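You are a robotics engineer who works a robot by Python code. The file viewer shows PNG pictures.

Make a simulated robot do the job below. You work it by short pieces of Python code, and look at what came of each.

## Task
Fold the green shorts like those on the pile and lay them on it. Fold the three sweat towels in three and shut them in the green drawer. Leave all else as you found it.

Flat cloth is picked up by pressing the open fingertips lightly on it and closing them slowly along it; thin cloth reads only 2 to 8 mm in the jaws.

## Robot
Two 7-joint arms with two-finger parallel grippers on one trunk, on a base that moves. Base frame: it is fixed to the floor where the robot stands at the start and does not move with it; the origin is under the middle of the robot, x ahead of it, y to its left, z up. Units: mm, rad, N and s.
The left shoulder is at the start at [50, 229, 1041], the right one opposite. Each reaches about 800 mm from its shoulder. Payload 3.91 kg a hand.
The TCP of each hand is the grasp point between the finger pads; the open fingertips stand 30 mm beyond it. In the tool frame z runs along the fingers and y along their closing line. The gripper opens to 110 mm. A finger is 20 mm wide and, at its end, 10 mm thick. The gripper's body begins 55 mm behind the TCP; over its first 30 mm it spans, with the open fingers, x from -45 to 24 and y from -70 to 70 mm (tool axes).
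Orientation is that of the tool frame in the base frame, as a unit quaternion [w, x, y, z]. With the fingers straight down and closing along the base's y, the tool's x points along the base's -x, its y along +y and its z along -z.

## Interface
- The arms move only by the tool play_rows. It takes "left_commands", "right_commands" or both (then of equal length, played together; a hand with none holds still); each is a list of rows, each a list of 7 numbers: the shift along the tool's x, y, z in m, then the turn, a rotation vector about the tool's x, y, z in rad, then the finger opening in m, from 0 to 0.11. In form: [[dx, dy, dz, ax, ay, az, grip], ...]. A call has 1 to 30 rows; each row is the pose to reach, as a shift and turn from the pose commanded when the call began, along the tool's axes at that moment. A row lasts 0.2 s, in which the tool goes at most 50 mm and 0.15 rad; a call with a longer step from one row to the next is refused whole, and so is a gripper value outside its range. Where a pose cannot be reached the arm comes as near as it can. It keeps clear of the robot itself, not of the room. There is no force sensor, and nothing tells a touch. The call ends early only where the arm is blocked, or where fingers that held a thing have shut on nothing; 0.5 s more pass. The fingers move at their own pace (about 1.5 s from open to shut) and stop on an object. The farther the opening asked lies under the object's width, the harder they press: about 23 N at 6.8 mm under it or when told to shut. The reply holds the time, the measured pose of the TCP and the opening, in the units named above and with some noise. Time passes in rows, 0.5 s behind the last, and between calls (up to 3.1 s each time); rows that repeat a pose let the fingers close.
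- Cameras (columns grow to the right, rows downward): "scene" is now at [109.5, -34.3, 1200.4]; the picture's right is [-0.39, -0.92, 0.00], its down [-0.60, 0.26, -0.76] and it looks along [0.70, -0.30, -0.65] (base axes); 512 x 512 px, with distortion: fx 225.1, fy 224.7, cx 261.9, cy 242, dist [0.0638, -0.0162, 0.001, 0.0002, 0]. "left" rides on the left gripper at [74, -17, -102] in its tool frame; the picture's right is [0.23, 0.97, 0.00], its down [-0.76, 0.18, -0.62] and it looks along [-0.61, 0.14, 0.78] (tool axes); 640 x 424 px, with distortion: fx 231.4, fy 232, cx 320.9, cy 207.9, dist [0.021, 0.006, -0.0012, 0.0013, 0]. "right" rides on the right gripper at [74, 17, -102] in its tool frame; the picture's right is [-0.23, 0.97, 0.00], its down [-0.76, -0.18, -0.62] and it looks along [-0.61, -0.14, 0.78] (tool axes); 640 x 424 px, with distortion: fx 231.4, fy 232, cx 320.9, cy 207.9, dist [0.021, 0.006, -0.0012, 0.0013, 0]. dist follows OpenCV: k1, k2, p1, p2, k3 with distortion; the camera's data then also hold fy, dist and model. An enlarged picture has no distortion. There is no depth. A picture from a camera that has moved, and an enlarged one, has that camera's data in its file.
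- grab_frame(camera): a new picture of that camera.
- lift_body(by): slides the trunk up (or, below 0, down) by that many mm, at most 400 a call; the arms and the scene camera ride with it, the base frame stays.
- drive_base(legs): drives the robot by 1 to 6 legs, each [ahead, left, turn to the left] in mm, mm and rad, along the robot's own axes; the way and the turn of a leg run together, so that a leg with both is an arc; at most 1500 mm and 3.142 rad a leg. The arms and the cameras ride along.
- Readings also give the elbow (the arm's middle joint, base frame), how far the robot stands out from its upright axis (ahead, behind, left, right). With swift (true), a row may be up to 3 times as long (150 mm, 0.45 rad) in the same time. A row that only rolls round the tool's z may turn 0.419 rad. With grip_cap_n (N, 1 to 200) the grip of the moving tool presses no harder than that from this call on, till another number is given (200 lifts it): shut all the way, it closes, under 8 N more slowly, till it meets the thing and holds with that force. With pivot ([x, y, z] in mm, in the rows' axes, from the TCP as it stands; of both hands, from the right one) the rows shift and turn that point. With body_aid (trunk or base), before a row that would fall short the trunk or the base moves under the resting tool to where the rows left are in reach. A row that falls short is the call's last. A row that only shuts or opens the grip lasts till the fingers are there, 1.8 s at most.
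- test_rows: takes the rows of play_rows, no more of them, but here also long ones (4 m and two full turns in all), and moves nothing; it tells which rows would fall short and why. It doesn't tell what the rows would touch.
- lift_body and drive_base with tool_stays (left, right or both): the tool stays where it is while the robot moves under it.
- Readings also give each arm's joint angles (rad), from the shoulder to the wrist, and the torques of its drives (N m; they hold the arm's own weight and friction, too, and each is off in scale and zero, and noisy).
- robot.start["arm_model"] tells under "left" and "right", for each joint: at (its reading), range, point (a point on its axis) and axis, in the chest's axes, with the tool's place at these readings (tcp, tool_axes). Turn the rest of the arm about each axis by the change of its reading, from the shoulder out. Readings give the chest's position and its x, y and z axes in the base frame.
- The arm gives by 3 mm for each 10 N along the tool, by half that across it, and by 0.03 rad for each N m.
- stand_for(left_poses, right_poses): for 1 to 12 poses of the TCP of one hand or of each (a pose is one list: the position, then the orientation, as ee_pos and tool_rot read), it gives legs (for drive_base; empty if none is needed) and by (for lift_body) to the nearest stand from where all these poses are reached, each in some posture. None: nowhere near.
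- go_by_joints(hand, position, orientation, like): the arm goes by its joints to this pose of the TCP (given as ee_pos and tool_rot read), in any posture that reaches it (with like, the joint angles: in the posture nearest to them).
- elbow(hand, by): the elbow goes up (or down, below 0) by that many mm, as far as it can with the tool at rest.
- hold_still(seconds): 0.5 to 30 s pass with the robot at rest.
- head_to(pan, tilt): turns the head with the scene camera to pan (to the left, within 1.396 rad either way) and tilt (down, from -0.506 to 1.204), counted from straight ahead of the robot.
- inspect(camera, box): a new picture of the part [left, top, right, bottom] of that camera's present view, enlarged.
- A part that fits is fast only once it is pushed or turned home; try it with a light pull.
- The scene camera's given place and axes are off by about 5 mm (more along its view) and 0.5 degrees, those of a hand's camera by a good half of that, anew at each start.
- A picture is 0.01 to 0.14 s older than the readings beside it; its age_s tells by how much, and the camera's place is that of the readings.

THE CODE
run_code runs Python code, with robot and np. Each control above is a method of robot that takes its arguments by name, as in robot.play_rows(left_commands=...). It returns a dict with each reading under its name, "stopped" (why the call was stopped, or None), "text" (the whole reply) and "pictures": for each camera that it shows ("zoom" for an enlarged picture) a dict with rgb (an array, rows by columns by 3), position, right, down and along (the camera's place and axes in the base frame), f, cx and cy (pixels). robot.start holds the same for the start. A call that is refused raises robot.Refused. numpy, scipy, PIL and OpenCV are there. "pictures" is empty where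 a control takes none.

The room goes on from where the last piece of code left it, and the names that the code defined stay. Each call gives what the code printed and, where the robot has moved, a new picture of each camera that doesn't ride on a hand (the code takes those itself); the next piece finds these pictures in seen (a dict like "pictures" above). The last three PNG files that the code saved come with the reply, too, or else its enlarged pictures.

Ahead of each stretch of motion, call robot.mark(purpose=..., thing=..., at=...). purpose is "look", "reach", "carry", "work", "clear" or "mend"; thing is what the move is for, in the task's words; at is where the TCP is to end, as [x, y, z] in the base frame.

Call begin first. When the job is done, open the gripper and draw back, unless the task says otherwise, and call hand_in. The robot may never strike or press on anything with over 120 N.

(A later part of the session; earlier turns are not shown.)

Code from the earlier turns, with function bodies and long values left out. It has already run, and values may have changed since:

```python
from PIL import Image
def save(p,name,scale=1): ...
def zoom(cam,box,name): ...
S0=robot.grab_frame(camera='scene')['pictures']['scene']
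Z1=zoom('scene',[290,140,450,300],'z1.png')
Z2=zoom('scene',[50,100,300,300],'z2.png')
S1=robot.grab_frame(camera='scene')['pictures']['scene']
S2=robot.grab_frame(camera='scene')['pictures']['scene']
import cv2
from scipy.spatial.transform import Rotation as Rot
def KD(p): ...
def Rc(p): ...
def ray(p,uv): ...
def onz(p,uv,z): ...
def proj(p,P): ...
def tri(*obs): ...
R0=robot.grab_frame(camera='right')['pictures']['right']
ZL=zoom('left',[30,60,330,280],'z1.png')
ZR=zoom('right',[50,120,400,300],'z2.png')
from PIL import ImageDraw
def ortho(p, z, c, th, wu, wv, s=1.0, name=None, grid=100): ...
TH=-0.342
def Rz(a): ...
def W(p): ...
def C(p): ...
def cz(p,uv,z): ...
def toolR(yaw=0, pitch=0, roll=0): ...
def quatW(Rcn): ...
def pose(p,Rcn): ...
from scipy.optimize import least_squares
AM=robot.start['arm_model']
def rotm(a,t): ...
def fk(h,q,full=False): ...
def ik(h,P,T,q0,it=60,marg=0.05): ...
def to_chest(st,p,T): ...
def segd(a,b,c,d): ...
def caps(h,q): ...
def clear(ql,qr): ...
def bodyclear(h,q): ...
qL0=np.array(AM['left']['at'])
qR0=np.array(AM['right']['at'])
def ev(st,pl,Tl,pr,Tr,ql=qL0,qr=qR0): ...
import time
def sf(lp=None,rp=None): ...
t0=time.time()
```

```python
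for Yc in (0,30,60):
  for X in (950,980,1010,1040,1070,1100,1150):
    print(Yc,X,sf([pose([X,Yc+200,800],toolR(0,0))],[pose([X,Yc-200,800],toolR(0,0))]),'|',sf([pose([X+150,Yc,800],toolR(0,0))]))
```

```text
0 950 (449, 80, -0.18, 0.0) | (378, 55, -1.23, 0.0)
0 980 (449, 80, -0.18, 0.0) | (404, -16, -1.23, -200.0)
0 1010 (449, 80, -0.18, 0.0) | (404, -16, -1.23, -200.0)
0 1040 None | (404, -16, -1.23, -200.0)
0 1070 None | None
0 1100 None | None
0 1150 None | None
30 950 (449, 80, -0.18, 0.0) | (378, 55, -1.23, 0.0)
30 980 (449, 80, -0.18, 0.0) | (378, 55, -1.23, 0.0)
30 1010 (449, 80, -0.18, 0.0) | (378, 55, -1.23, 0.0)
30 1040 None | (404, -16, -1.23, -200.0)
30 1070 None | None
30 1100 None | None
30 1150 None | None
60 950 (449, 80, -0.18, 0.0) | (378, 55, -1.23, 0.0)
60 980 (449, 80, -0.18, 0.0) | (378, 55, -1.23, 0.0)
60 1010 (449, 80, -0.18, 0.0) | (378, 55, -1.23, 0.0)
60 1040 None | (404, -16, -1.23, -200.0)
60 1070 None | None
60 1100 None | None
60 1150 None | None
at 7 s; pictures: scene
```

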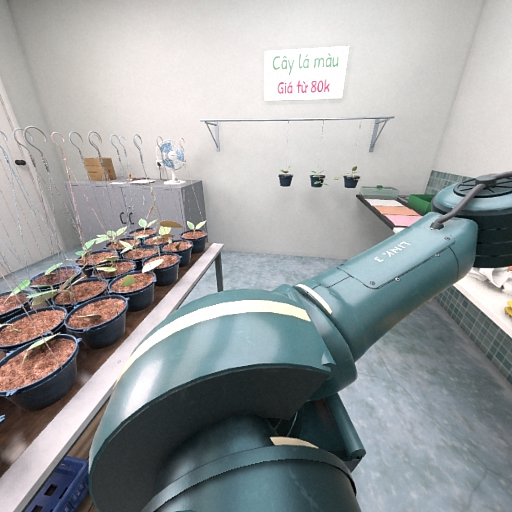

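```python
from scipy.spatial.transform import Slerp
from scipy.interpolate import PchipInterpolator
ST={}; CMD={}; GR={'left':0.11,'right':0.11}
def q2R(q): return Rot.from_quat([q[1],q[2],q[3],q[0]]).as_matrix()
def meas(h): return C(ST[h+'_ee_pos']),Rz(-TH)@q2R(ST[h+'_tool_rot'])
def upd(r,sync=False):
    for k,v in r.items():
        if k not in('pictures','text'): ST[k]=v
    if sync:
        for h in('left','right'): CMD[h]=meas(h)
    return r
def stand():
    c=C(ST['chest position']);ax=np.array(ST['chest axes'][0]);return (c[0],c[1],np.arctan2(ax[1],ax[0])-TH,c[2])
def ypr(T):
    M=T@np.array([[-1,0,0],[0,1,0],[0,0,-1.]]); e=Rot.from_matrix(M).as_euler('ZXY'); return np.array([e[0],-e[2],e[1]])
def show():
    s=stand();print('t',ST['time'],'stand',np.round(s[:2],1),round(s[2],3),round(s[3],1),'stopped',ST.get('stopped'))
    for h in('left','right'):
        p,T=meas(h);print(' ',h,p,'ypr',[round(float(x),3) for x in ypr(T)],'err',p-CMD[h][0],'open',ST[h+'_opening'],'elb',C(ST[h+'_elbow']),'q',ST[h+'_joint angles'])
def rows_of(h,seq):
    p0,T0=CMD[h];out=[]
    for p,T,g in seq:
        out.append([float(x) for x in np.r_[T0.T@(np.array(p)-p0)/1000,Rot.from_matrix(T0.T@T).as_rotvec(),np.clip(g,0,0.11)]])
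    return out
def path(wps,step=42,rstep=0.125,n=None,ease=True):
    # wps: dict hand -> list of (p,T,g) after the present pose; same length for both hands
    hs=list(wps);full={h:[(CMD[h][0],CMD[h][1],GR[h])]+[(np.array(p,float),T,g) for p,T,g in wps[h]] for h in hs}
    m=len(full[hs[0]])
    d=[max(max(np.linalg.norm(full[h][i+1][0]-full[h][i][0])/step,Rot.from_matrix(full[h][i+1][1]@full[h][i][1].T).magnitude()/rstep,0.05) for h in hs) for i in range(m-1)]
    s=np.r_[0,np.cumsum(d)]
    N=n or int(np.ceil(s[-1]+(1.5 if ease else 0)))
    while True:
        w=np.ones(N)
        if ease and N>=4: w[0]=0.6;w[-1]=0.4;w[-2]=0.8
        t=np.clip(np.cumsum(w)/w.sum()*s[-1],0,s[-1]);out={};ok=True
        for h in hs:
            P=PchipInterpolator(s,np.array([w_[0] for w_ in full[h]]))(t) if m>2 else np.array([full[h][0][0]+(full[h][1][0]-full[h][0][0])*x/s[-1] for x in t])
            R=Slerp(s,Rot.from_matrix([w_[1] for w_ in full[h]]))(t).as_matrix()
            G=np.interp(t,s,[w_[2] for w_ in full[h]])
            out[h]=list(zip(P,R,G))
            PP=np.vstack([CMD[h][0],P])
            if np.linalg.norm(np.diff(PP,axis=0),axis=1).max()>49: ok=False
            RR=Rot.from_matrix([CMD[h][1]]+list(R))
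            if (RR[1:]*RR[:-1].inv()).magnitude().max()>0.147: ok=False
        if ok: return out
        N+=1
def test(seqs):
    r=robot.test_rows(**{h+'_commands':rows_of(h,s) for h,s in seqs.items()});print(r['text']);return r
def play(seqs,**kw):
    n=len(next(iter(seqs.values())));k=int(np.ceil(n/30));b=int(np.ceil(n/k))
    for i in range(0,n,b):
        r=robot.play_rows(**{h+'_commands':rows_of(h,s[i:i+b]) for h,s in seqs.items()},**kw);upd(r)
        bad=bool(r['stopped'])
        for h,s in seqs.items():
            p,T,g=s[i:i+b][-1];CMD[h]=(np.array(p,float),T);GR[h]=g
            if np.linalg.norm(meas(h)[0]-p)>9: bad=True
        if bad:
            print('!!',r['text'])
            for h in seqs: CMD[h]=meas(h)
            break
    return r
def mark(purpose,thing,p): robot.mark(purpose=purpose,thing=thing,at=[float(x) for x in W(p)])
def grab(c):
    r=robot.grab_frame(camera=c);return r['pictures'][c]
def body2C(st,p,T): 
    return Rz(st[2])@np.array(p)+[st[0],st[1],st[3]],Rz(st[2])@T
r=robot.grab_frame(camera='scene');print(r.keys())
upd(robot.start,True);show()
ST1=(398,640,-0.85,985)
cur=stand()
def via(stT,p,T):  # pose now that becomes (p,T) at stand stT (same trunk-relative)
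    return body2C(stand(),*to_chest(stT,p,T))
pl,Tl=via(ST1,[1110,450,900],toolR(0,0.4));pr,Tr=via(ST1,[725,545,880],toolR(0,0))
print(pl,pr)
pl2,Tl2=via(ST1,[1165,425,775],toolR(0,0.4));pr2,Tr2=via(ST1,[725,545,775],toolR(0,0))
sq=path({'left':[(pl,Tl,0.06),(pl2,Tl2,0.06)],'right':[(pr,Tr,0.06),(pr2,Tr2,0.06)]});print(len(sq['left']))
r=test(sq);print(r.keys())
```

```text
dict_keys(['stopped', 'text', 'taken', 'pictures'])
t 0.0 stand [-0.1 -0. ] 0.342 1041.1 stopped None
  left [ 437.8  203.1 1004.6] ypr [0.344, 0.008, -0.004] err [0. 0. 0.] open 110.1 elb [ 211.3  396.9 1147.2] q [1.932, 0.305, -1.597, 1.405, 1.894, -1.7, 1.119]
  right [ 457.1 -189.8  947.1] ypr [0.336, -0.0, 0.004] err [0. 0. 0.] open 110.1 elb [ 305.1 -445.6 1093. ] q [2.169, 1.299, -1.916, 2.065, -1.319, 1.7, -2.381]
[439.7 591.2 956.1] [209.1 268.7 936.1]
25
every row is in reach
dict_keys(['stopped', 'text', 'every row is in reach', 'pictures'])
at 7 s; pictures: scene
```

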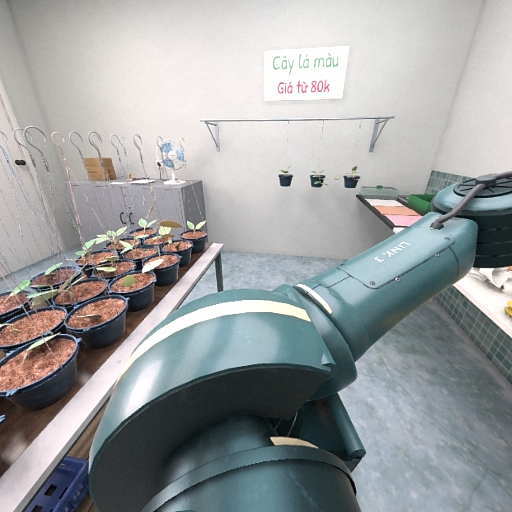

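```python
mark('reach','green shorts',pr)
sq=path({'left':[(pl,Tl,0.05)],'right':[(pr,Tr,0.05)]})
play(sq);show()
mark('look','pile of shorts',pr)
upd(robot.head_to(pan=-0.6,tilt=0.62))
S4=grab('scene');save(S4,'s.png',2)
uv=proj(S4,[W([650,-200,750]),W([950,-200,800]),W([950,-560,800]),W([650,-560,750])]);print(uv)
c=uv.mean(0);ZP=zoom('scene',[int(c[0]-65),int(c[1]-65),int(c[0]+65),int(c[1]+65)],'z1.png')
```

```text
t 10.1 stand [-0.1 -0. ] 0.342 1040.1 stopped None
  left [439.7 591.6 956.4] ypr [1.196, 0.399, -0.002] err [0.  0.4 0.3] open 49.0 elb [ 114.   500.2 1106.9] q [1.878, 0.778, -1.817, 1.129, 1.41, -1.485, 1.187]
  right [208.2 268.3 935.7] ypr [1.198, -0.004, 0.002] err [-0.9 -0.4 -0.4] open 49.0 elb [ 334.5   -3.  1157.9] q [1.995, -0.312, -1.632, 1.452, -1.141, 1.436, -2.274]
[[275.8 256.1]
 [254.2 202.6]
 [333.2 193.3]
 [374.  239.9]]
at 12 s; pictures: scene, s.png, z1.png
```

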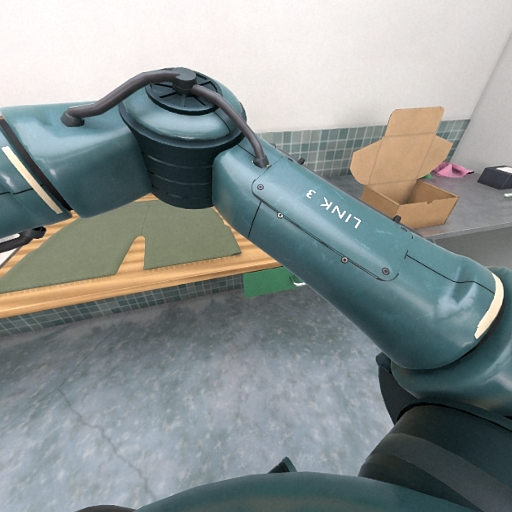

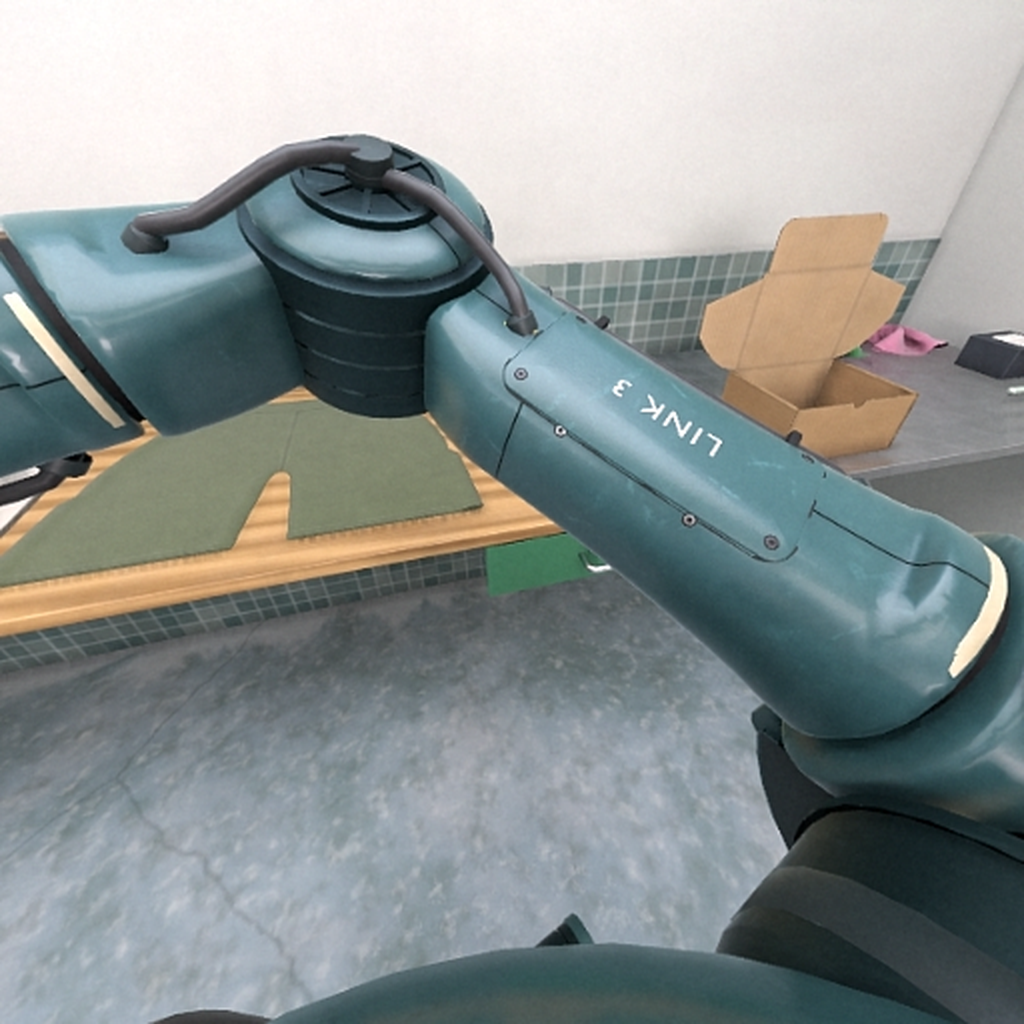

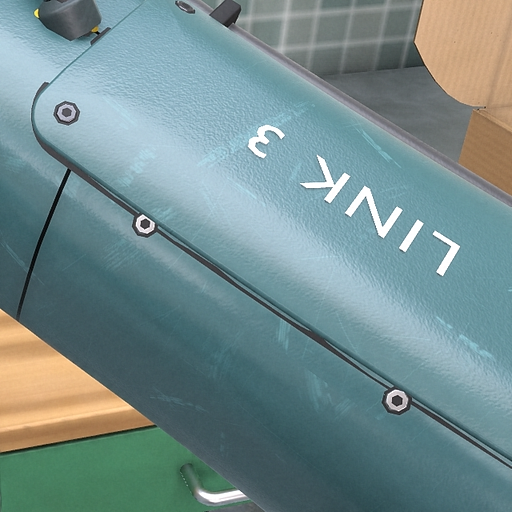

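```python
def top(p,z,x0,x1,y0,y1,s=1.0,name=None,grid=50,gain=1.0):
    # counter-frame top view: up=+X, left=+Y
    Wd=int((y1-y0)/s);H=int((x1-x0)/s)
    jj,ii=np.meshgrid(np.arange(Wd),np.arange(H))
    P=np.stack([x1-ii*s,y1-jj*s,np.full(ii.shape,float(z))],2)@Rz(TH).T
    uv=proj(p,P).reshape(H,Wd,2).astype(np.float32)
    im=cv2.remap(p['rgb'],uv[...,0],uv[...,1],cv2.INTER_CUBIC)
    im=Image.fromarray(np.clip(im*gain,0,255).astype(np.uint8));d=ImageDraw.Draw(im)
    if grid:
        for x in np.arange(np.ceil(x0/grid)*grid,x1+1,grid):
            d.text((2,(x1-x)/s-5),str(int(x)),fill=(255,0,0))
            for y in np.arange(np.ceil(y0/grid)*grid,y1+1,grid):
                a,b=(y1-y)/s,(x1-x)/s;d.line([a-2,b,a+2,b],fill=(255,0,0));d.line([a,b-2,a,b+2],fill=(255,0,0))
        for y in np.arange(np.ceil(y0/grid)*grid,y1+1,grid): d.text(((y1-y)/s-10,2),str(int(y)),fill=(255,0,0))
    if name: im.save(name)
    return im
def side(ims,name):
    w=sum(i.width for i in ims);h=max(i.height for i in ims);o=Image.new('RGB',(w,h));x=0
    for i in ims:o.paste(i,(x,0));x+=i.width
    o.save(name)
side([top(p,785,600,1000,-600,-180,0.8) for p in (Z1,S2)],'o1.png')
side([top(p,785,600,1000,-600,-180,0.8) for p in (ZR,R0)],'o2.png')
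Image.fromarray(S2['rgb'][210:310,60:210]).resize((1050,700),Image.BICUBIC).save('o3.png')
```

```text
at 12 s; pictures: o1.png, o2.png, o3.png
```

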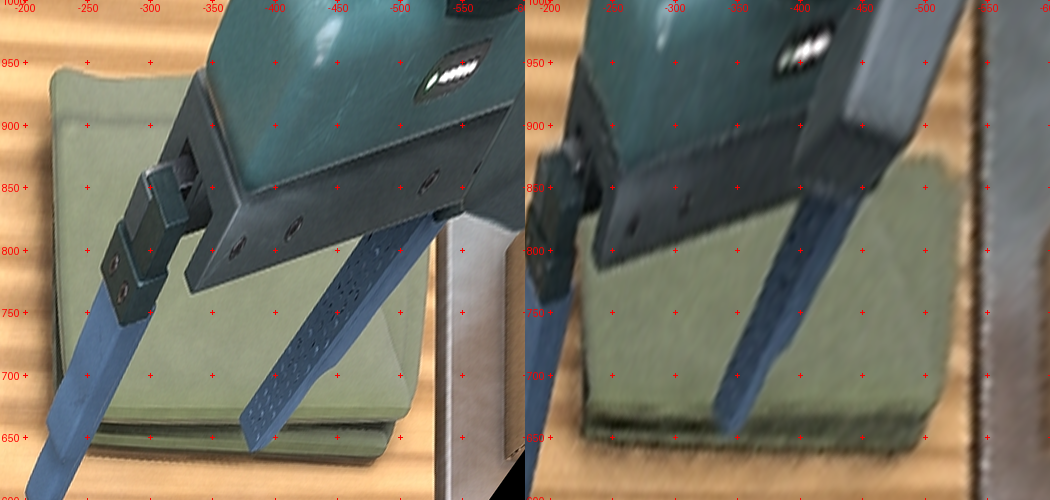

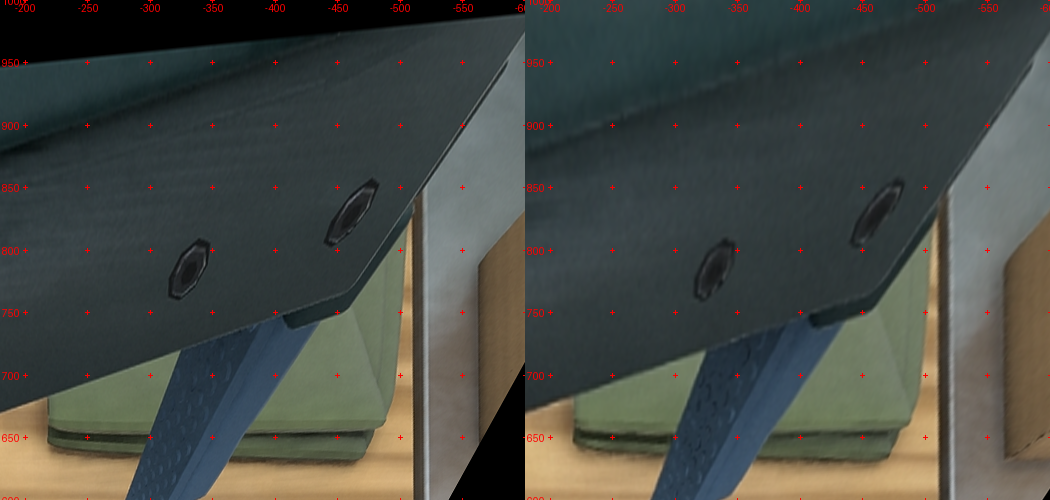

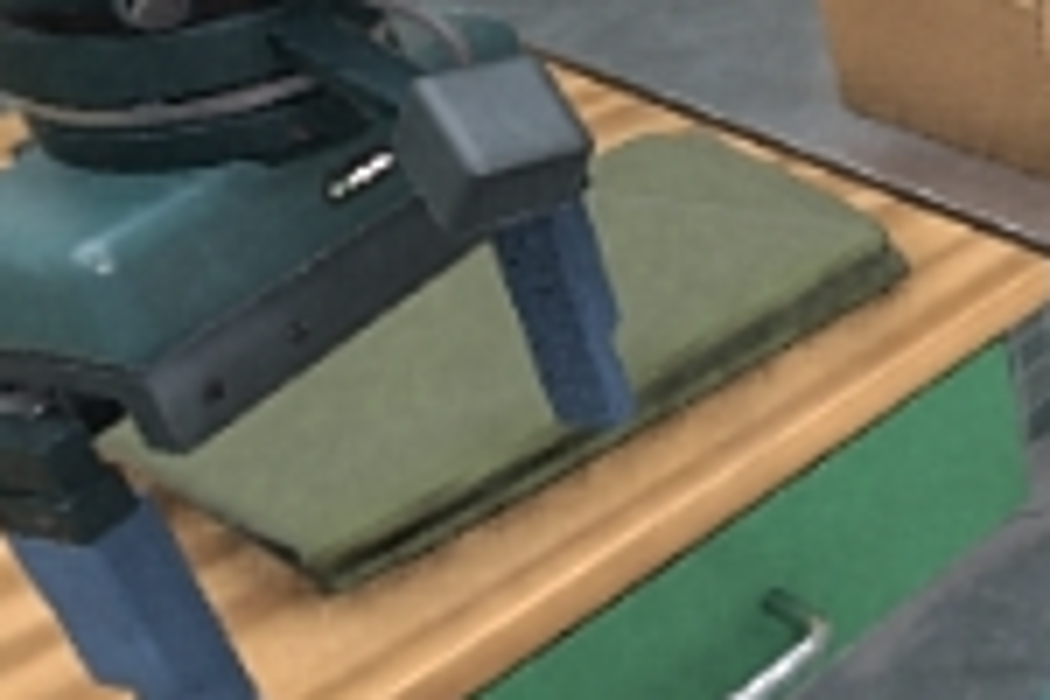

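```python
def leg_to(a,b):
    d=(Rz(-a[2])@np.array([b[0]-a[0],b[1]-a[1],0]))[:2];t=b[2]-a[2]
    if abs(t)<1e-4: V=np.eye(2)
    else: V=np.array([[np.sin(t),-(1-np.cos(t))],[1-np.cos(t),np.sin(t)]])/t
    v=np.linalg.solve(V,d);return [float(v[0]),float(v[1]),float(t)]
def drive(*stands,**kw):
    a=stand();legs=[]
    for b in stands: legs.append(leg_to(a,b));a=b
    r=robot.drive_base(legs=legs,**kw);upd(r,True)
    if r['stopped']:print(r['text'])
    return r
def look_at(p):
    s=stand();d=Rz(-s[2])@(np.array(p,float)-[s[0],s[1],s[3]+170])-[30,0,0]
    return upd(robot.head_to(pan=float(np.clip(np.arctan2(d[1],d[0]),-1.39,1.39)),tilt=float(np.clip(np.arctan2(-d[2],np.hypot(d[0],d[1])),-0.5,1.2))))
mark('reach','green shorts',[725,545,880])
drive((396,640,-0.85));show();print(ST['robot x, y, heading'],C(list(ST['robot x, y, heading'][:2])+[0]),ST['stands out'])
look_at([850,250,750])
S5=grab('scene');L5=grab('left');R5=grab('right');save(S5,'s.png',2);save(L5,'l.png',1.5);save(R5,'r.png',1.5)
```

```text
t 19.5 stand [411.1 645. ] -0.881 1040.4 stopped None
  left [1116.6  433.3  955.4] ypr [-0.028, 0.4, -0.001] err [0. 0. 0.] open 49.0 elb [ 919.3  709.4 1105.9] q [1.878, 0.78, -1.817, 1.133, 1.41, -1.485, 1.189]
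  right [734.4 540.4 935.5] ypr [-0.028, -0.002, 0.002] err [0. 0. 0.] open 49.0 elb [ 521.6  330.1 1158.1] q [1.995, -0.312, -1.634, 1.452, -1.141, 1.436, -2.274]
[602.1, 468.9, -1.227] [410.  643.7   0. ] [660.0, 300.0, 500.0, 300.0]
at 21 s; pictures: scene, s.png, l.png, r.png
```

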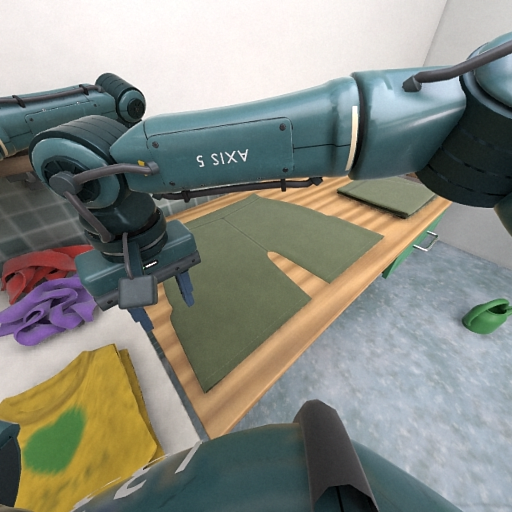

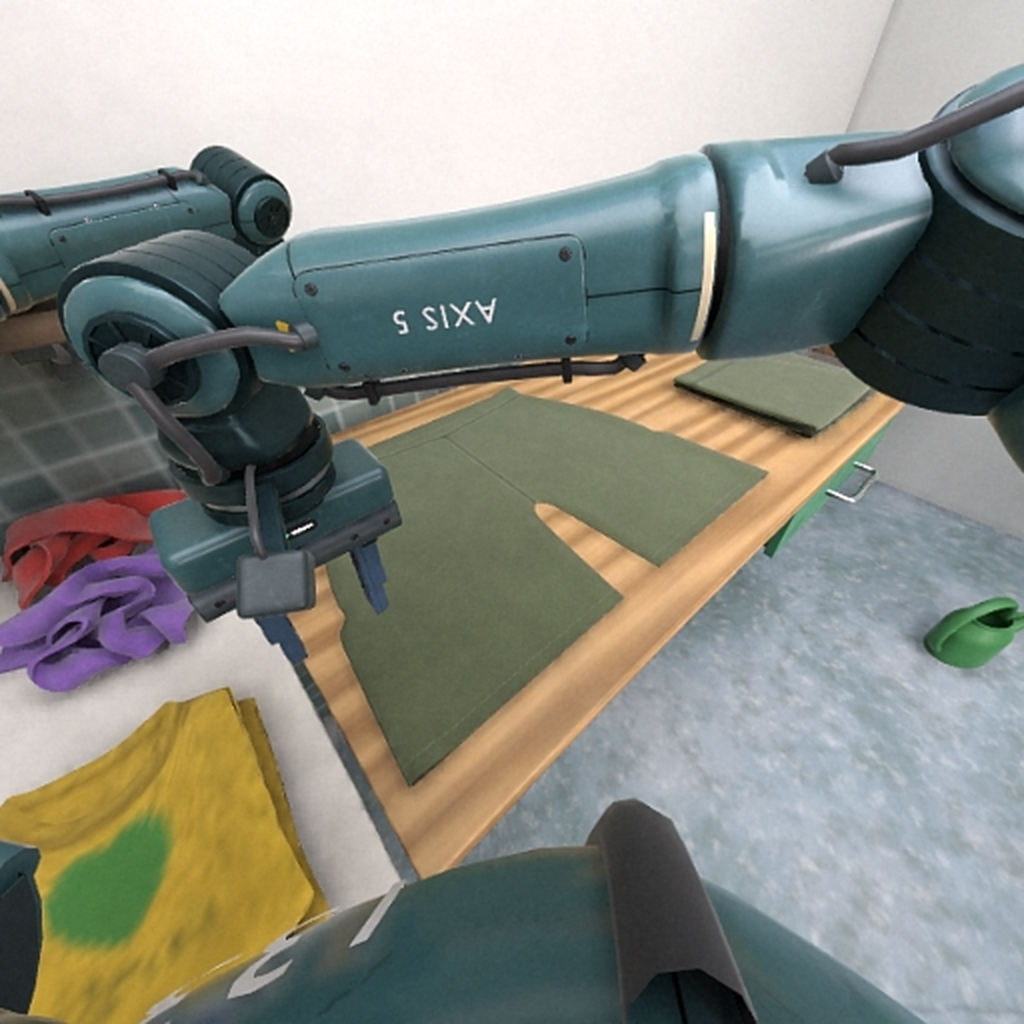

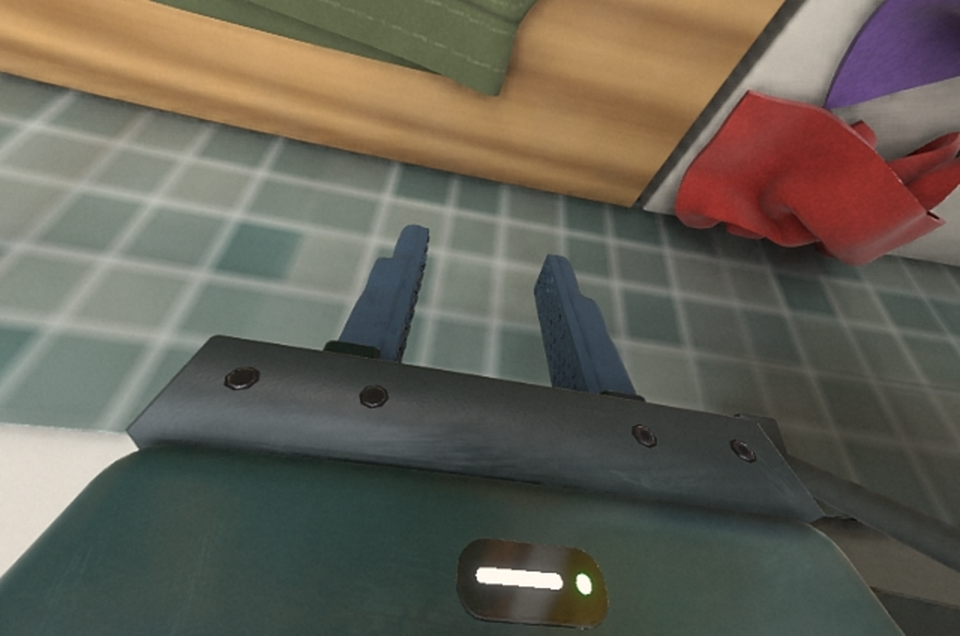

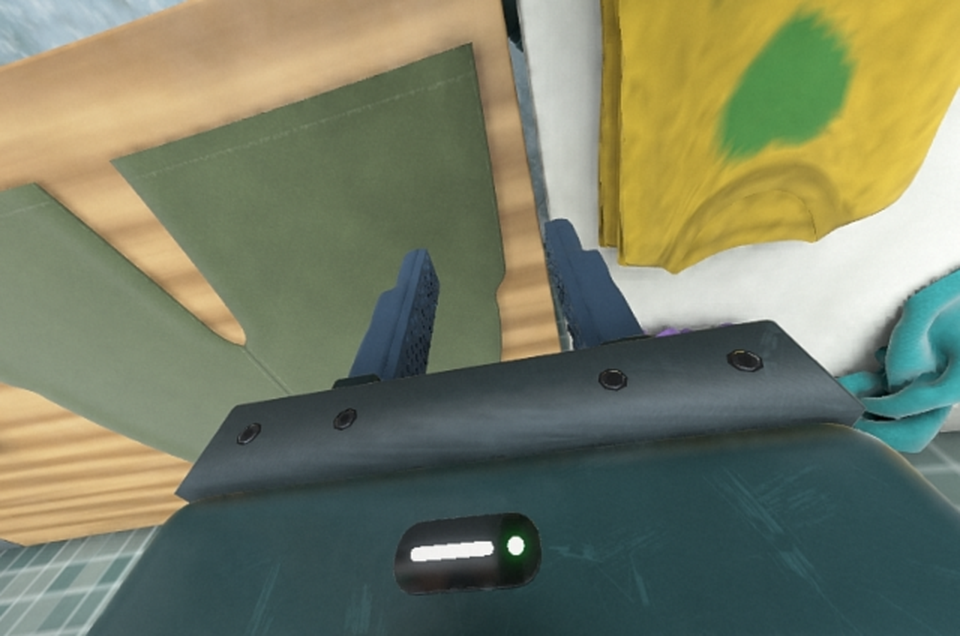

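```python
ZP=zoom('scene',[330,150,450,240],'z1.png')
side([top(S5,752,620,1290,-150,620,1.4),top(S4,752,620,1290,-150,620,1.4)],'o1.png')
side([top(L5,752,1050,1290,250,620,0.7,grid=25),top(R5,752,610,950,250,620,0.7,grid=25)],'o2.png')
def ctri(*o):
    X,e=tri(*o);return C(X),e
print('hemLo',ctri((S5,(413/2,785/2)),(R5,(472/1.5,42/1.5))),ctri((S5,(413/2,785/2)),(Z2,(28,333))))
print('hemLi',ctri((S5,(623/2,598/2)),(R5,(109/1.5,161/1.5))),ctri((S5,(623/2,598/2)),(Z2,(232,328))))
print('hemRi',ctri((S5,(660/2,567/2)),(R5,(36/1.5,183/1.5))),ctri((S5,(660/2,567/2)),(Z2,(282,325))))
print('hemRo',ctri((S5,(768/2,472/2)),(Z2,(473,317))))
print('crotch',ctri((S5,(537/2,503/2)),(R5,(246/1.5,346/1.5))),ctri((S5,(537/2,503/2)),(Z2,(277,259))))
print('waistR',ctri((S5,(510/2,388/2)),(Z2,(392,185))))
```

```text
hemLo (array([663.8, 546.3, 756. ]), [6.3, 6.3]) (array([660.9, 538.5, 773.2]), [4.5, 4.5])
hemLi (array([667.9, 248.7, 741.5]), [2.4, 2.4]) (array([664.1, 259.6, 765.5]), [3.9, 3.9])
hemRi (array([669.4, 167.9, 734. ]), [2.8, 2.8]) (array([663.5, 188.3, 766.9]), [4.8, 4.8])
hemRo (array([664.2, -90.3, 770.1]), [2.5, 2.5])
crotch (array([890.2, 184. , 712.1]), [1.0, 1.0]) (array([846.9, 226.4, 770.8]), [2.6, 2.6])
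waistR (array([1141.1,   28.3,  773.9]), [4.1, 4.1])
at 21 s; pictures: z1.png, o1.png, o2.png
```

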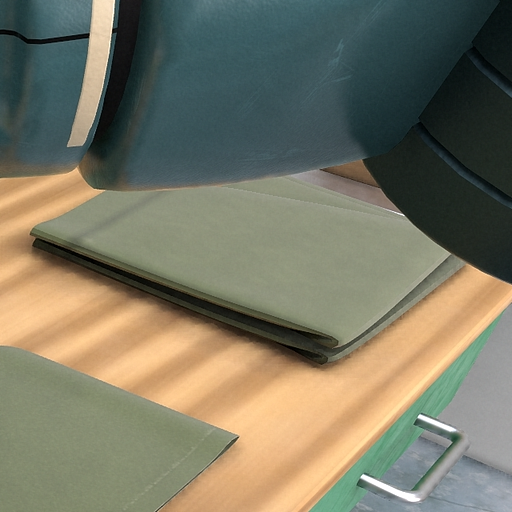

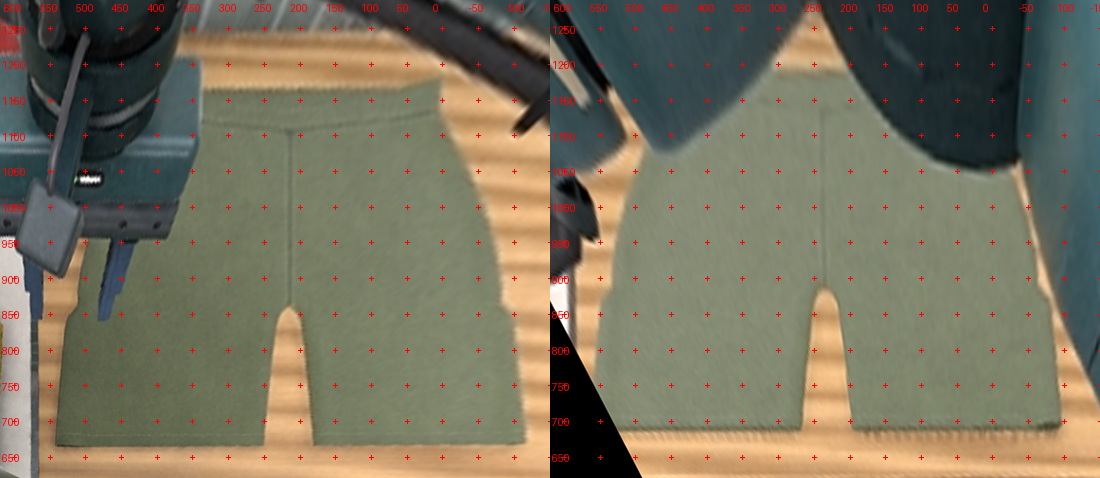

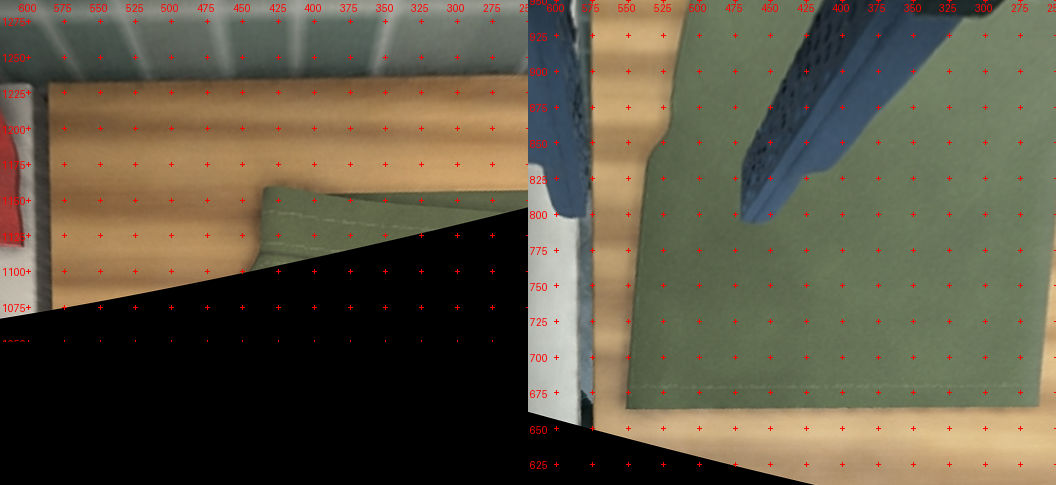

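```python
Za=zoom('scene',[150,260,350,410],'z1.png')
Zb=zoom('scene',[220,170,400,310],'z2.png')
Zc=zoom('right',[0,0,400,265],'z3.png')
for z in (Za,Zb,Zc):print(z['rgb'].shape)
```

```text
(512, 512, 3)
(512, 512, 3)
(422, 640, 3)
at 21 s; pictures: z1.png, z2.png, z3.png
```

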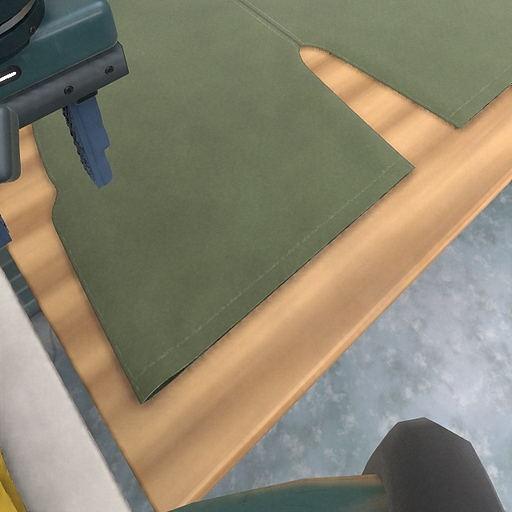

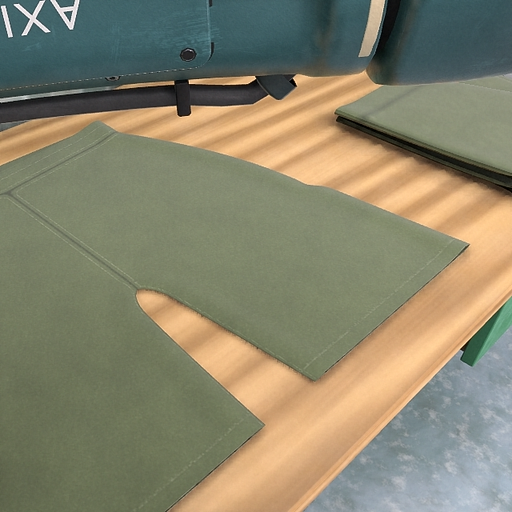

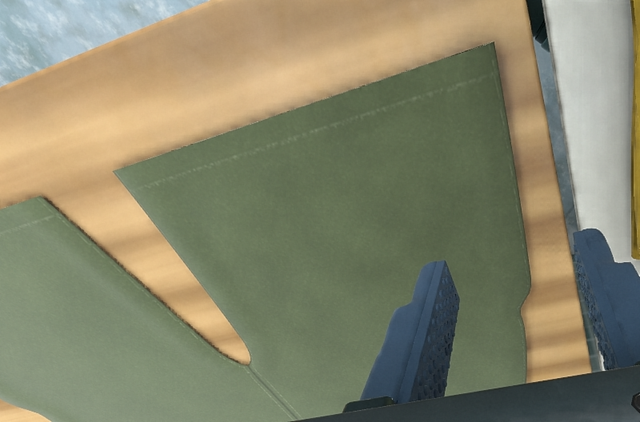

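```python
CAL={c:np.zeros(6) for c in('scene','left','right')}
def corr(p,cam,x=None):
    x=CAL[cam] if x is None else x
    R=Rc(p);R2=R@Rot.from_rotvec(x[:3]).as_matrix();q=dict(p)
    q['position']=np.array(p['position'])+R@x[3:];q['right'],q['down'],q['along']=R2.T;return q
OBS={'hemLo':[('scene',Z2,(28,333)),('scene',Za,(141,404)),('right',Zc,(494,42))],
'hemLi':[('scene',Z2,(232,328)),('scene',Za,(414,167)),('scene',Zb,(264,425)),('right',Zc,(113,172)),('left',ZL,(518,308))],
'hemRi':[('scene',Z2,(282,325)),('scene',Za,(459,128)),('scene',Zb,(313,380)),('right',Zc,(43,196)),('left',ZL,(453,280))],
'hemRo':[('scene',Z2,(473,316)),('scene',Zb,(469,245)),('scene',ZP,(238,437)),('left',ZL,(100,126))],
'crotch':[('scene',Z2,(278,259)),('scene',Za,(301,46)),('scene',Zb,(138,289)),('right',Zc,(248,365))],
'waistR':[('scene',Z2,(392,185)),('scene',Zb,(97,121))],
'hR':[('scene',Z1,(253,381)),('right',ZR,(308,139)),('scene',ZP,(420,420))],
'hL':[('scene',Z1,(134,387)),('right',ZR,(432,148)),('scene',ZP,(363,481))],
'pileFL':[('scene',Z1,(57,140)),('scene',ZP,(30,233)),('scene',Zb,(335,111))],
'dBL':[('scene',Z2,(469,410)),('right',ZR,(577,136)),('left',ZL,(236,29)),('scene',Zb,(471,366))]}
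def bundle(OBS,verbose=True):
    names=list(OBS);cams=list(CAL)
    X0=np.array([tri(*[(p,uv) for c,p,uv in OBS[n]])[0] for n in names])
    sig={'scene':np.r_[[0.006]*3,3,3,6],'left':np.r_[[0.006]*3,3,3,3],'right':np.r_[[0.006]*3,3,3,3]}
    def res(v):
        cal={c:v[6*i:6*i+6] for i,c in enumerate(cams)};X=v[18:].reshape(-1,3);r=[cal[c]/sig[c] for c in cams]
        for n,x in zip(names,X):
            for c,p,uv in OBS[n]:
                o,d=ray(corr(p,c,cal[c]),uv);e=x-o;dist=e@d;e=e-dist*d
                r.append(e/np.hypot(1.5,dist*1.5/p['f']))
        return np.concatenate(r)
    s=least_squares(res,np.r_[np.zeros(18),X0.ravel()],x_scale=np.r_[np.tile([.005]*3+[3]*3,3),np.ones(X0.size)*3],loss='soft_l1')
    for i,c in enumerate(cams): CAL[c]=s.x[6*i:6*i+6]
    if verbose:
        for c in cams:print(c,CAL[c][:3]*1000,CAL[c][3:])
        for n,x in zip(names,s.x[18:].reshape(-1,3)):print(n,C(x),tri(*[(corr(p,c),uv) for c,p,uv in OBS[n]])[1])
bundle(OBS)
```

```text
scene [-3.  -7.1 -4.3] [-5.9  1.5  0.8]
left [3.9 0.1 4.1] [-0.2 -2.4  0.4]
right [-2.4 -1.  -1.7] [-0.3  1.7 -3. ]
hemLo [663.5 551.5 767.6] [0.4, 1.1, 0.9]
hemLi [666.  269.9 763.6] [0.5, 0.7, 0.2, 0.5, 0.8]
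hemRi [668.  200.3 762.2] [1.6, 0.7, 0.5, 1.9, 0.6]
hemRo [670.2 -81.6 765.7] [0.7, 0.8, 0.4, 1.2]
crotch [852.7 237.9 765.5] [0.7, 0.6, 0.8, 0.7]
waistR [1153.3   42.6  767.8] [0.1, 0.1]
hR [ 613.7 -354.8  677.1] [0.6, 0.9, 0.5]
hL [ 611.8 -232.9  677.1] [0.9, 0.7, 0.3]
pileFL [ 931.3 -204.3  784.5] [1.5, 1.8, 0.5]
dBL [614.7 -75.9 620.4] [0.2, 1.4, 1.5, 0.4]
at 21 s; pictures: none, as the robot has not moved
```

```python
def grab(c):
    r=robot.grab_frame(camera=c);return corr(r['pictures'][c],c)
def zoom(cam,box,name=None):
    r=robot.inspect(camera=cam,box=[int(b) for b in box]); p=r['pictures']['zoom']
    if name: save(p,name)
    return corr(p,cam)
S5c,L5c,R5c=corr(S5,'scene'),corr(L5,'left'),corr(R5,'right')
side([top(S5c,764,590,1250,-150,620,1.4),top(corr(Z2,'scene'),764,590,1250,-150,620,1.4)],'o1.png')
side([top(L5c,765,1050,1290,250,620,0.7,grid=25),top(R5c,765,610,950,250,620,0.7,grid=25)],'o2.png')
print(cz(L5c,(501/1.5,95/1.5),767),cz(L5c,(519/1.5,22/1.5),767))
```

```text
[1146.4  436.8  767. ] [1104.2  437.7  767. ]
at 21 s; pictures: o1.png, o2.png
```

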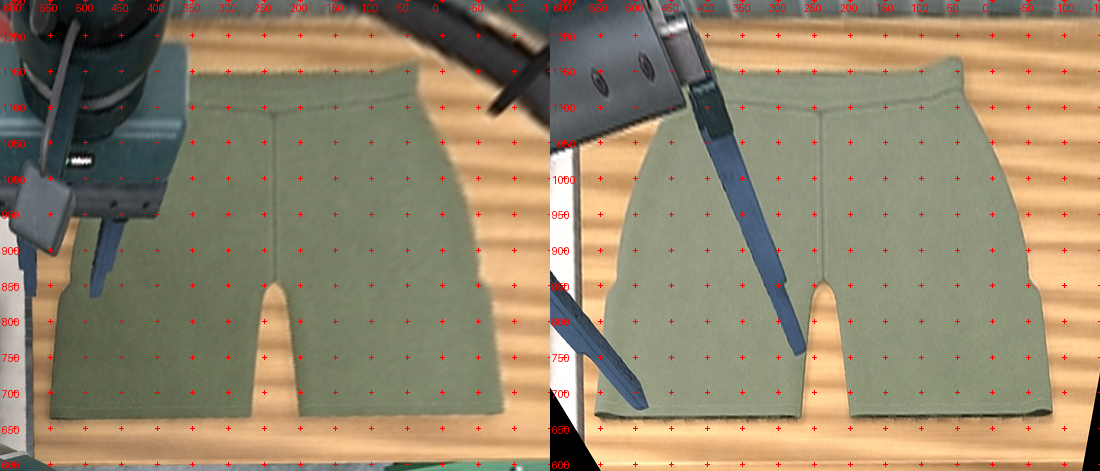

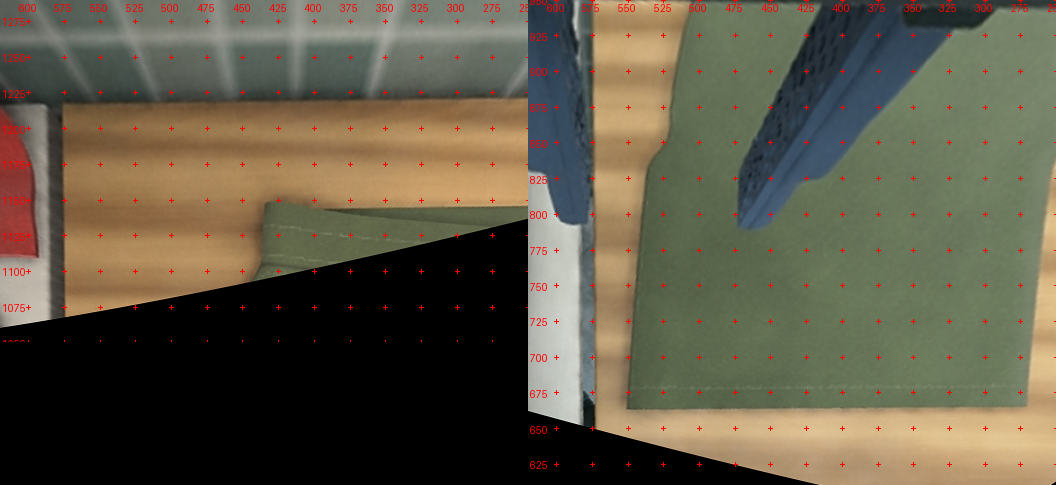

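```python
TL=toolR(0,0.2);TR=toolR(0,0)
pA=np.array([700,531,815.]);pB=np.array([1112,420,816.])
sq=path({'left':[(pB,TL,0.05)],'right':[(pA,TR,0.05)]});test(sq)
mark('reach','green shorts',pA)
play(sq);show();print(ST['left_joint torques'],ST['right_joint torques'])
L6=grab('left');R6=grab('right');save(L6,'l.png',1.5);save(R6,'r.png',1.5)
side([top(L6,765,1050,1250,330,520,0.5,grid=25),top(R6,765,630,830,420,620,0.5,grid=25)],'o2.png')
```

```text
every row is in reach
!! time: 22.6
left_ee_pos: [1196.4, 29.6, 950.8]
left_tool_rot: [0.19, 0.176, 0.965, -0.045]
left_opening: 49.0
left_joint angles: [1.92, 0.763, -1.92, 1.121, 1.484, -1.422, 1.201]
left_joint torques: [14.17, -2.38, 5.74, -2.0, -0.41, 0.03, -0.05]
left_elbow: [1101.1, 357.9, 1116.2]
right_ee_pos: [868.6, 262.8, 920.6]
right_tool_rot: [-0.001, 0.184, 0.983, 0.003]
right_opening: 49.0
right_joint angles: [1.967, -0.304, -1.655, 1.485, -1.166, 1.408, -2.257]
right_joint torques: [12.81, 3.05, 8.17, -1.92, 0.0, -0.11, 0.05]
right_elbow: [601.0, 131.0, 1151.1]
left joints allow a turn about the tool's z of: [4.189, -1.745]
right joints allow a turn about the tool's z of: [1.92, -0.698]
trunk travel left (down, up): [-261.0, 242.0]
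robot x, y, heading: [602.0, 468.8, -1.227]
stands out: [660.0, 300.0, 500.0, 300.0]
chest position: [603.3, 469.9, 1041.0]
chest axes: [[0.3411, -0.94, 0.0], [0.94, 0.3411, 0.0], [0.0, 0.0, 1.0]]
head pan, tilt: [0.155, 0.686]
stopped in row 3 (left hand): the arm was blocked; the commanded pose is now the measured one
t 22.6 stand [410.8 645. ] -0.881 1041.0 stopped stopped in row 3 (left hand): the arm was blocked; the commanded pose is now the measured one
  left [1117.2  429.1  950.8] ypr [-0.023, 0.392, -0.02] err [0. 0. 0.] open 49.0 elb [ 917.3  706.5 1116.2] q [1.92, 0.763, -1.92, 1.121, 1.484, -1.422, 1.201]
  right [730.2 538.9 920.6] ypr [-0.028, -0.003, 0.006] err [0. 0. 0.] open 49.0 elb [ 522.3  325.  1151.1] q [1.967, -0.304, -1.655, 1.485, -1.166, 1.408, -2.257]
[14.17, -2.38, 5.74, -2.0, -0.41, 0.03, -0.05] [12.81, 3.05, 8.17, -1.92, 0.0, -0.11, 0.05]
at 23 s; pictures: scene, l.png, r.png, o2.png
```

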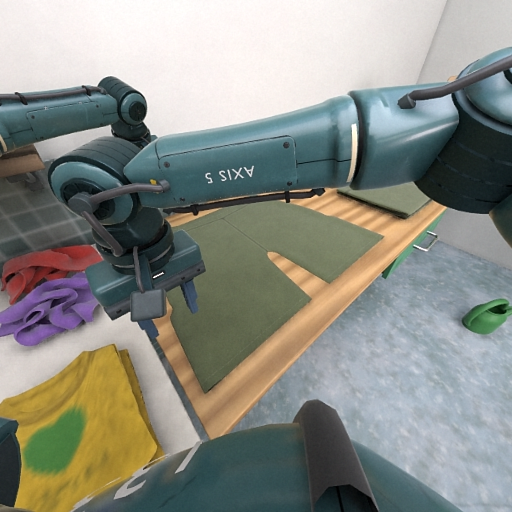

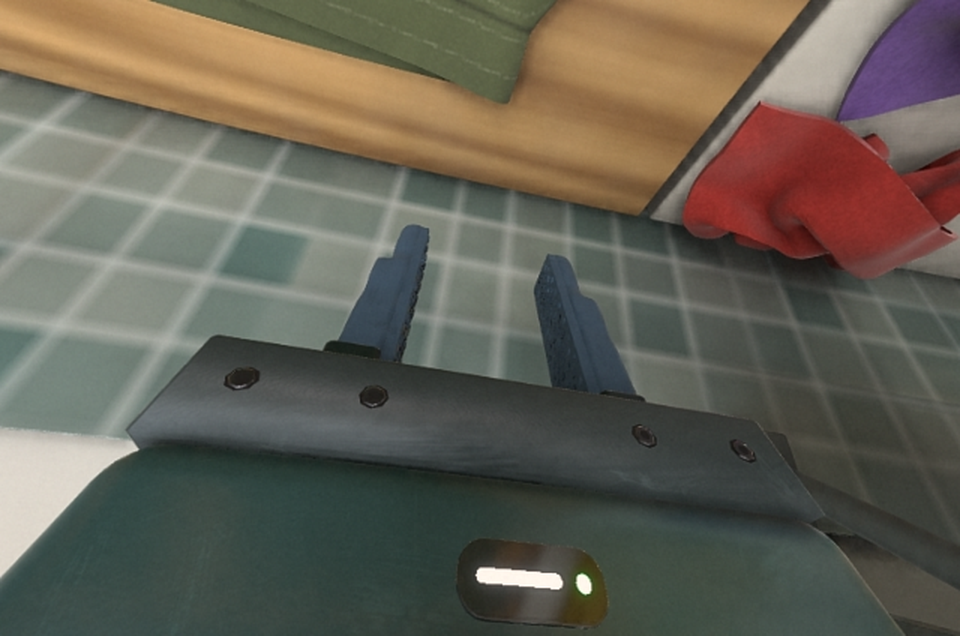

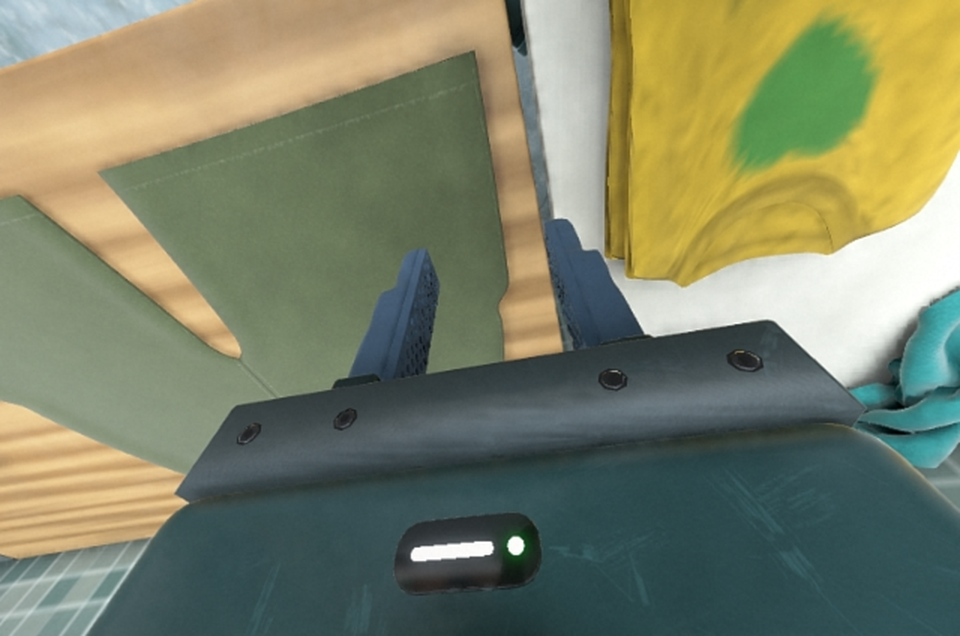

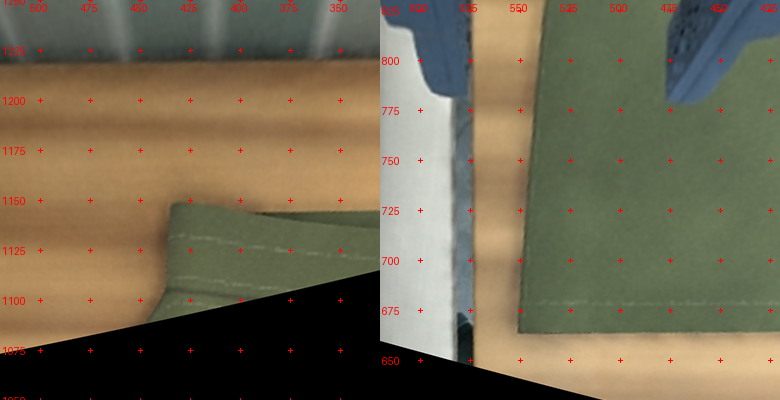

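```python
S6=grab('scene')
Zs=zoom('scene',[0,60,200,260],'z1.png')
Zl=zoom('left',[440,240,640,424],'z2.png')
ims=[Image.fromarray(S0['rgb'][40:160,0:120]).resize((480,480),Image.BICUBIC),Image.fromarray(S1['rgb'][90:210,330:450]).resize((480,480),Image.BICUBIC)]
side(ims,'z3.png')
```

```text
at 23 s; pictures: z1.png, z2.png, z3.png
```

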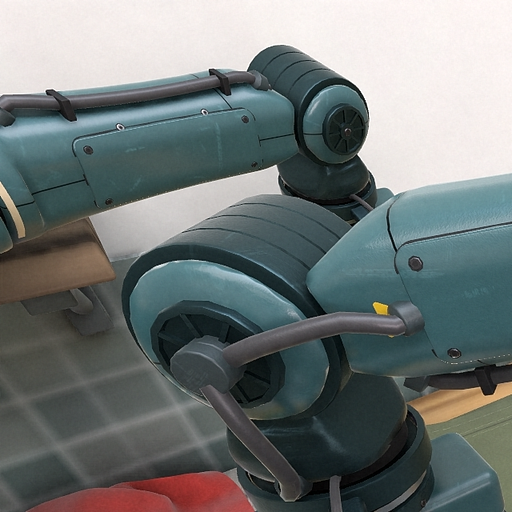

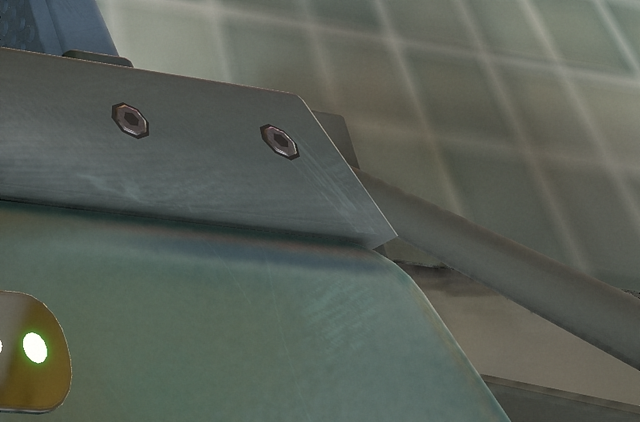

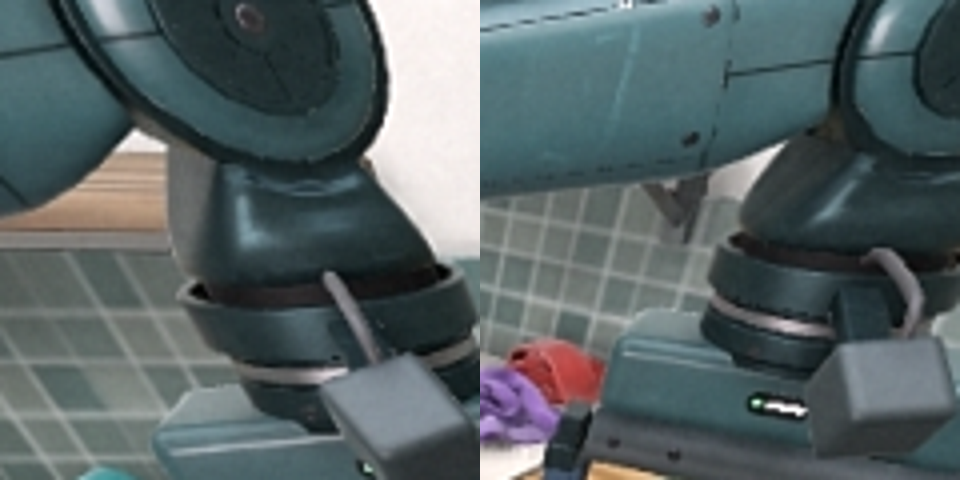

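```python
def cx(p,uv,X):
    o,d=ray(p,uv);o=C(o);d=C(d);return o+d*(X-o[0])/d[0]
S0c=corr(S0,'scene');S1c=corr(S1,'scene')
b=cx(S0c,(35,78.5),1220);print('back top',b)
for v in (86,88.7,91):print('front top',cz(S0c,(25,v),b[2]))
print('tile top',cx(S0c,(150,104),1220))
print('bracket foot',cx(S1c,(330+205/4,90+243/4),1220),cx(Zs,(100,333),1220),ctri((S1c,(330+205/4,90+243/4)),(Zs,(100,333))))
for z in (1030,1050,1070,1090):print(z,cz(Zs,(115,277),z),cz(Zs,(93,225),z),cz(Zs,(0,303),z))
Zs2=zoom('scene',[0,125,70,195],'z1.png')
Image.fromarray(S5['rgb'][125:195,0:70]).resize((512,512),Image.BICUBIC).save('z2.png')
Image.fromarray(np.clip(L5['rgb'][280:424,480:640]*1.8,0,255).astype(np.uint8)).resize((800,720),Image.BICUBIC).save('z3.png')
```

```text
back top [1220.   791.2 1084.3]
front top [1033.1  700.4 1084.3]
front top [ 980.   664.8 1084.3]
front top [ 938.9  637.3 1084.3]
tile top [1220.   406.9 1008. ]
bracket foot [1220.   621.8  950.3] [1220.   631.2  945.9] (array([1237.6,  631.6,  943.1]), [3.3, 3.3])
1030 [1084.5  592.7 1030. ] [1242.5  593.1 1030. ] [1081.   656.9 1030. ]
1050 [1015.9  589.9 1050. ] [1155.3  590.2 1050. ] [1012.7  646.6 1050. ]
1070 [ 947.2  587.  1070. ] [1068.2  587.4 1070. ] [ 944.5  636.2 1070. ]
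1090 [ 878.6  584.2 1090. ] [ 981.   584.5 1090. ] [ 876.3  625.8 1090. ]
at 23 s; pictures: z1.png, z2.png, z3.png
```

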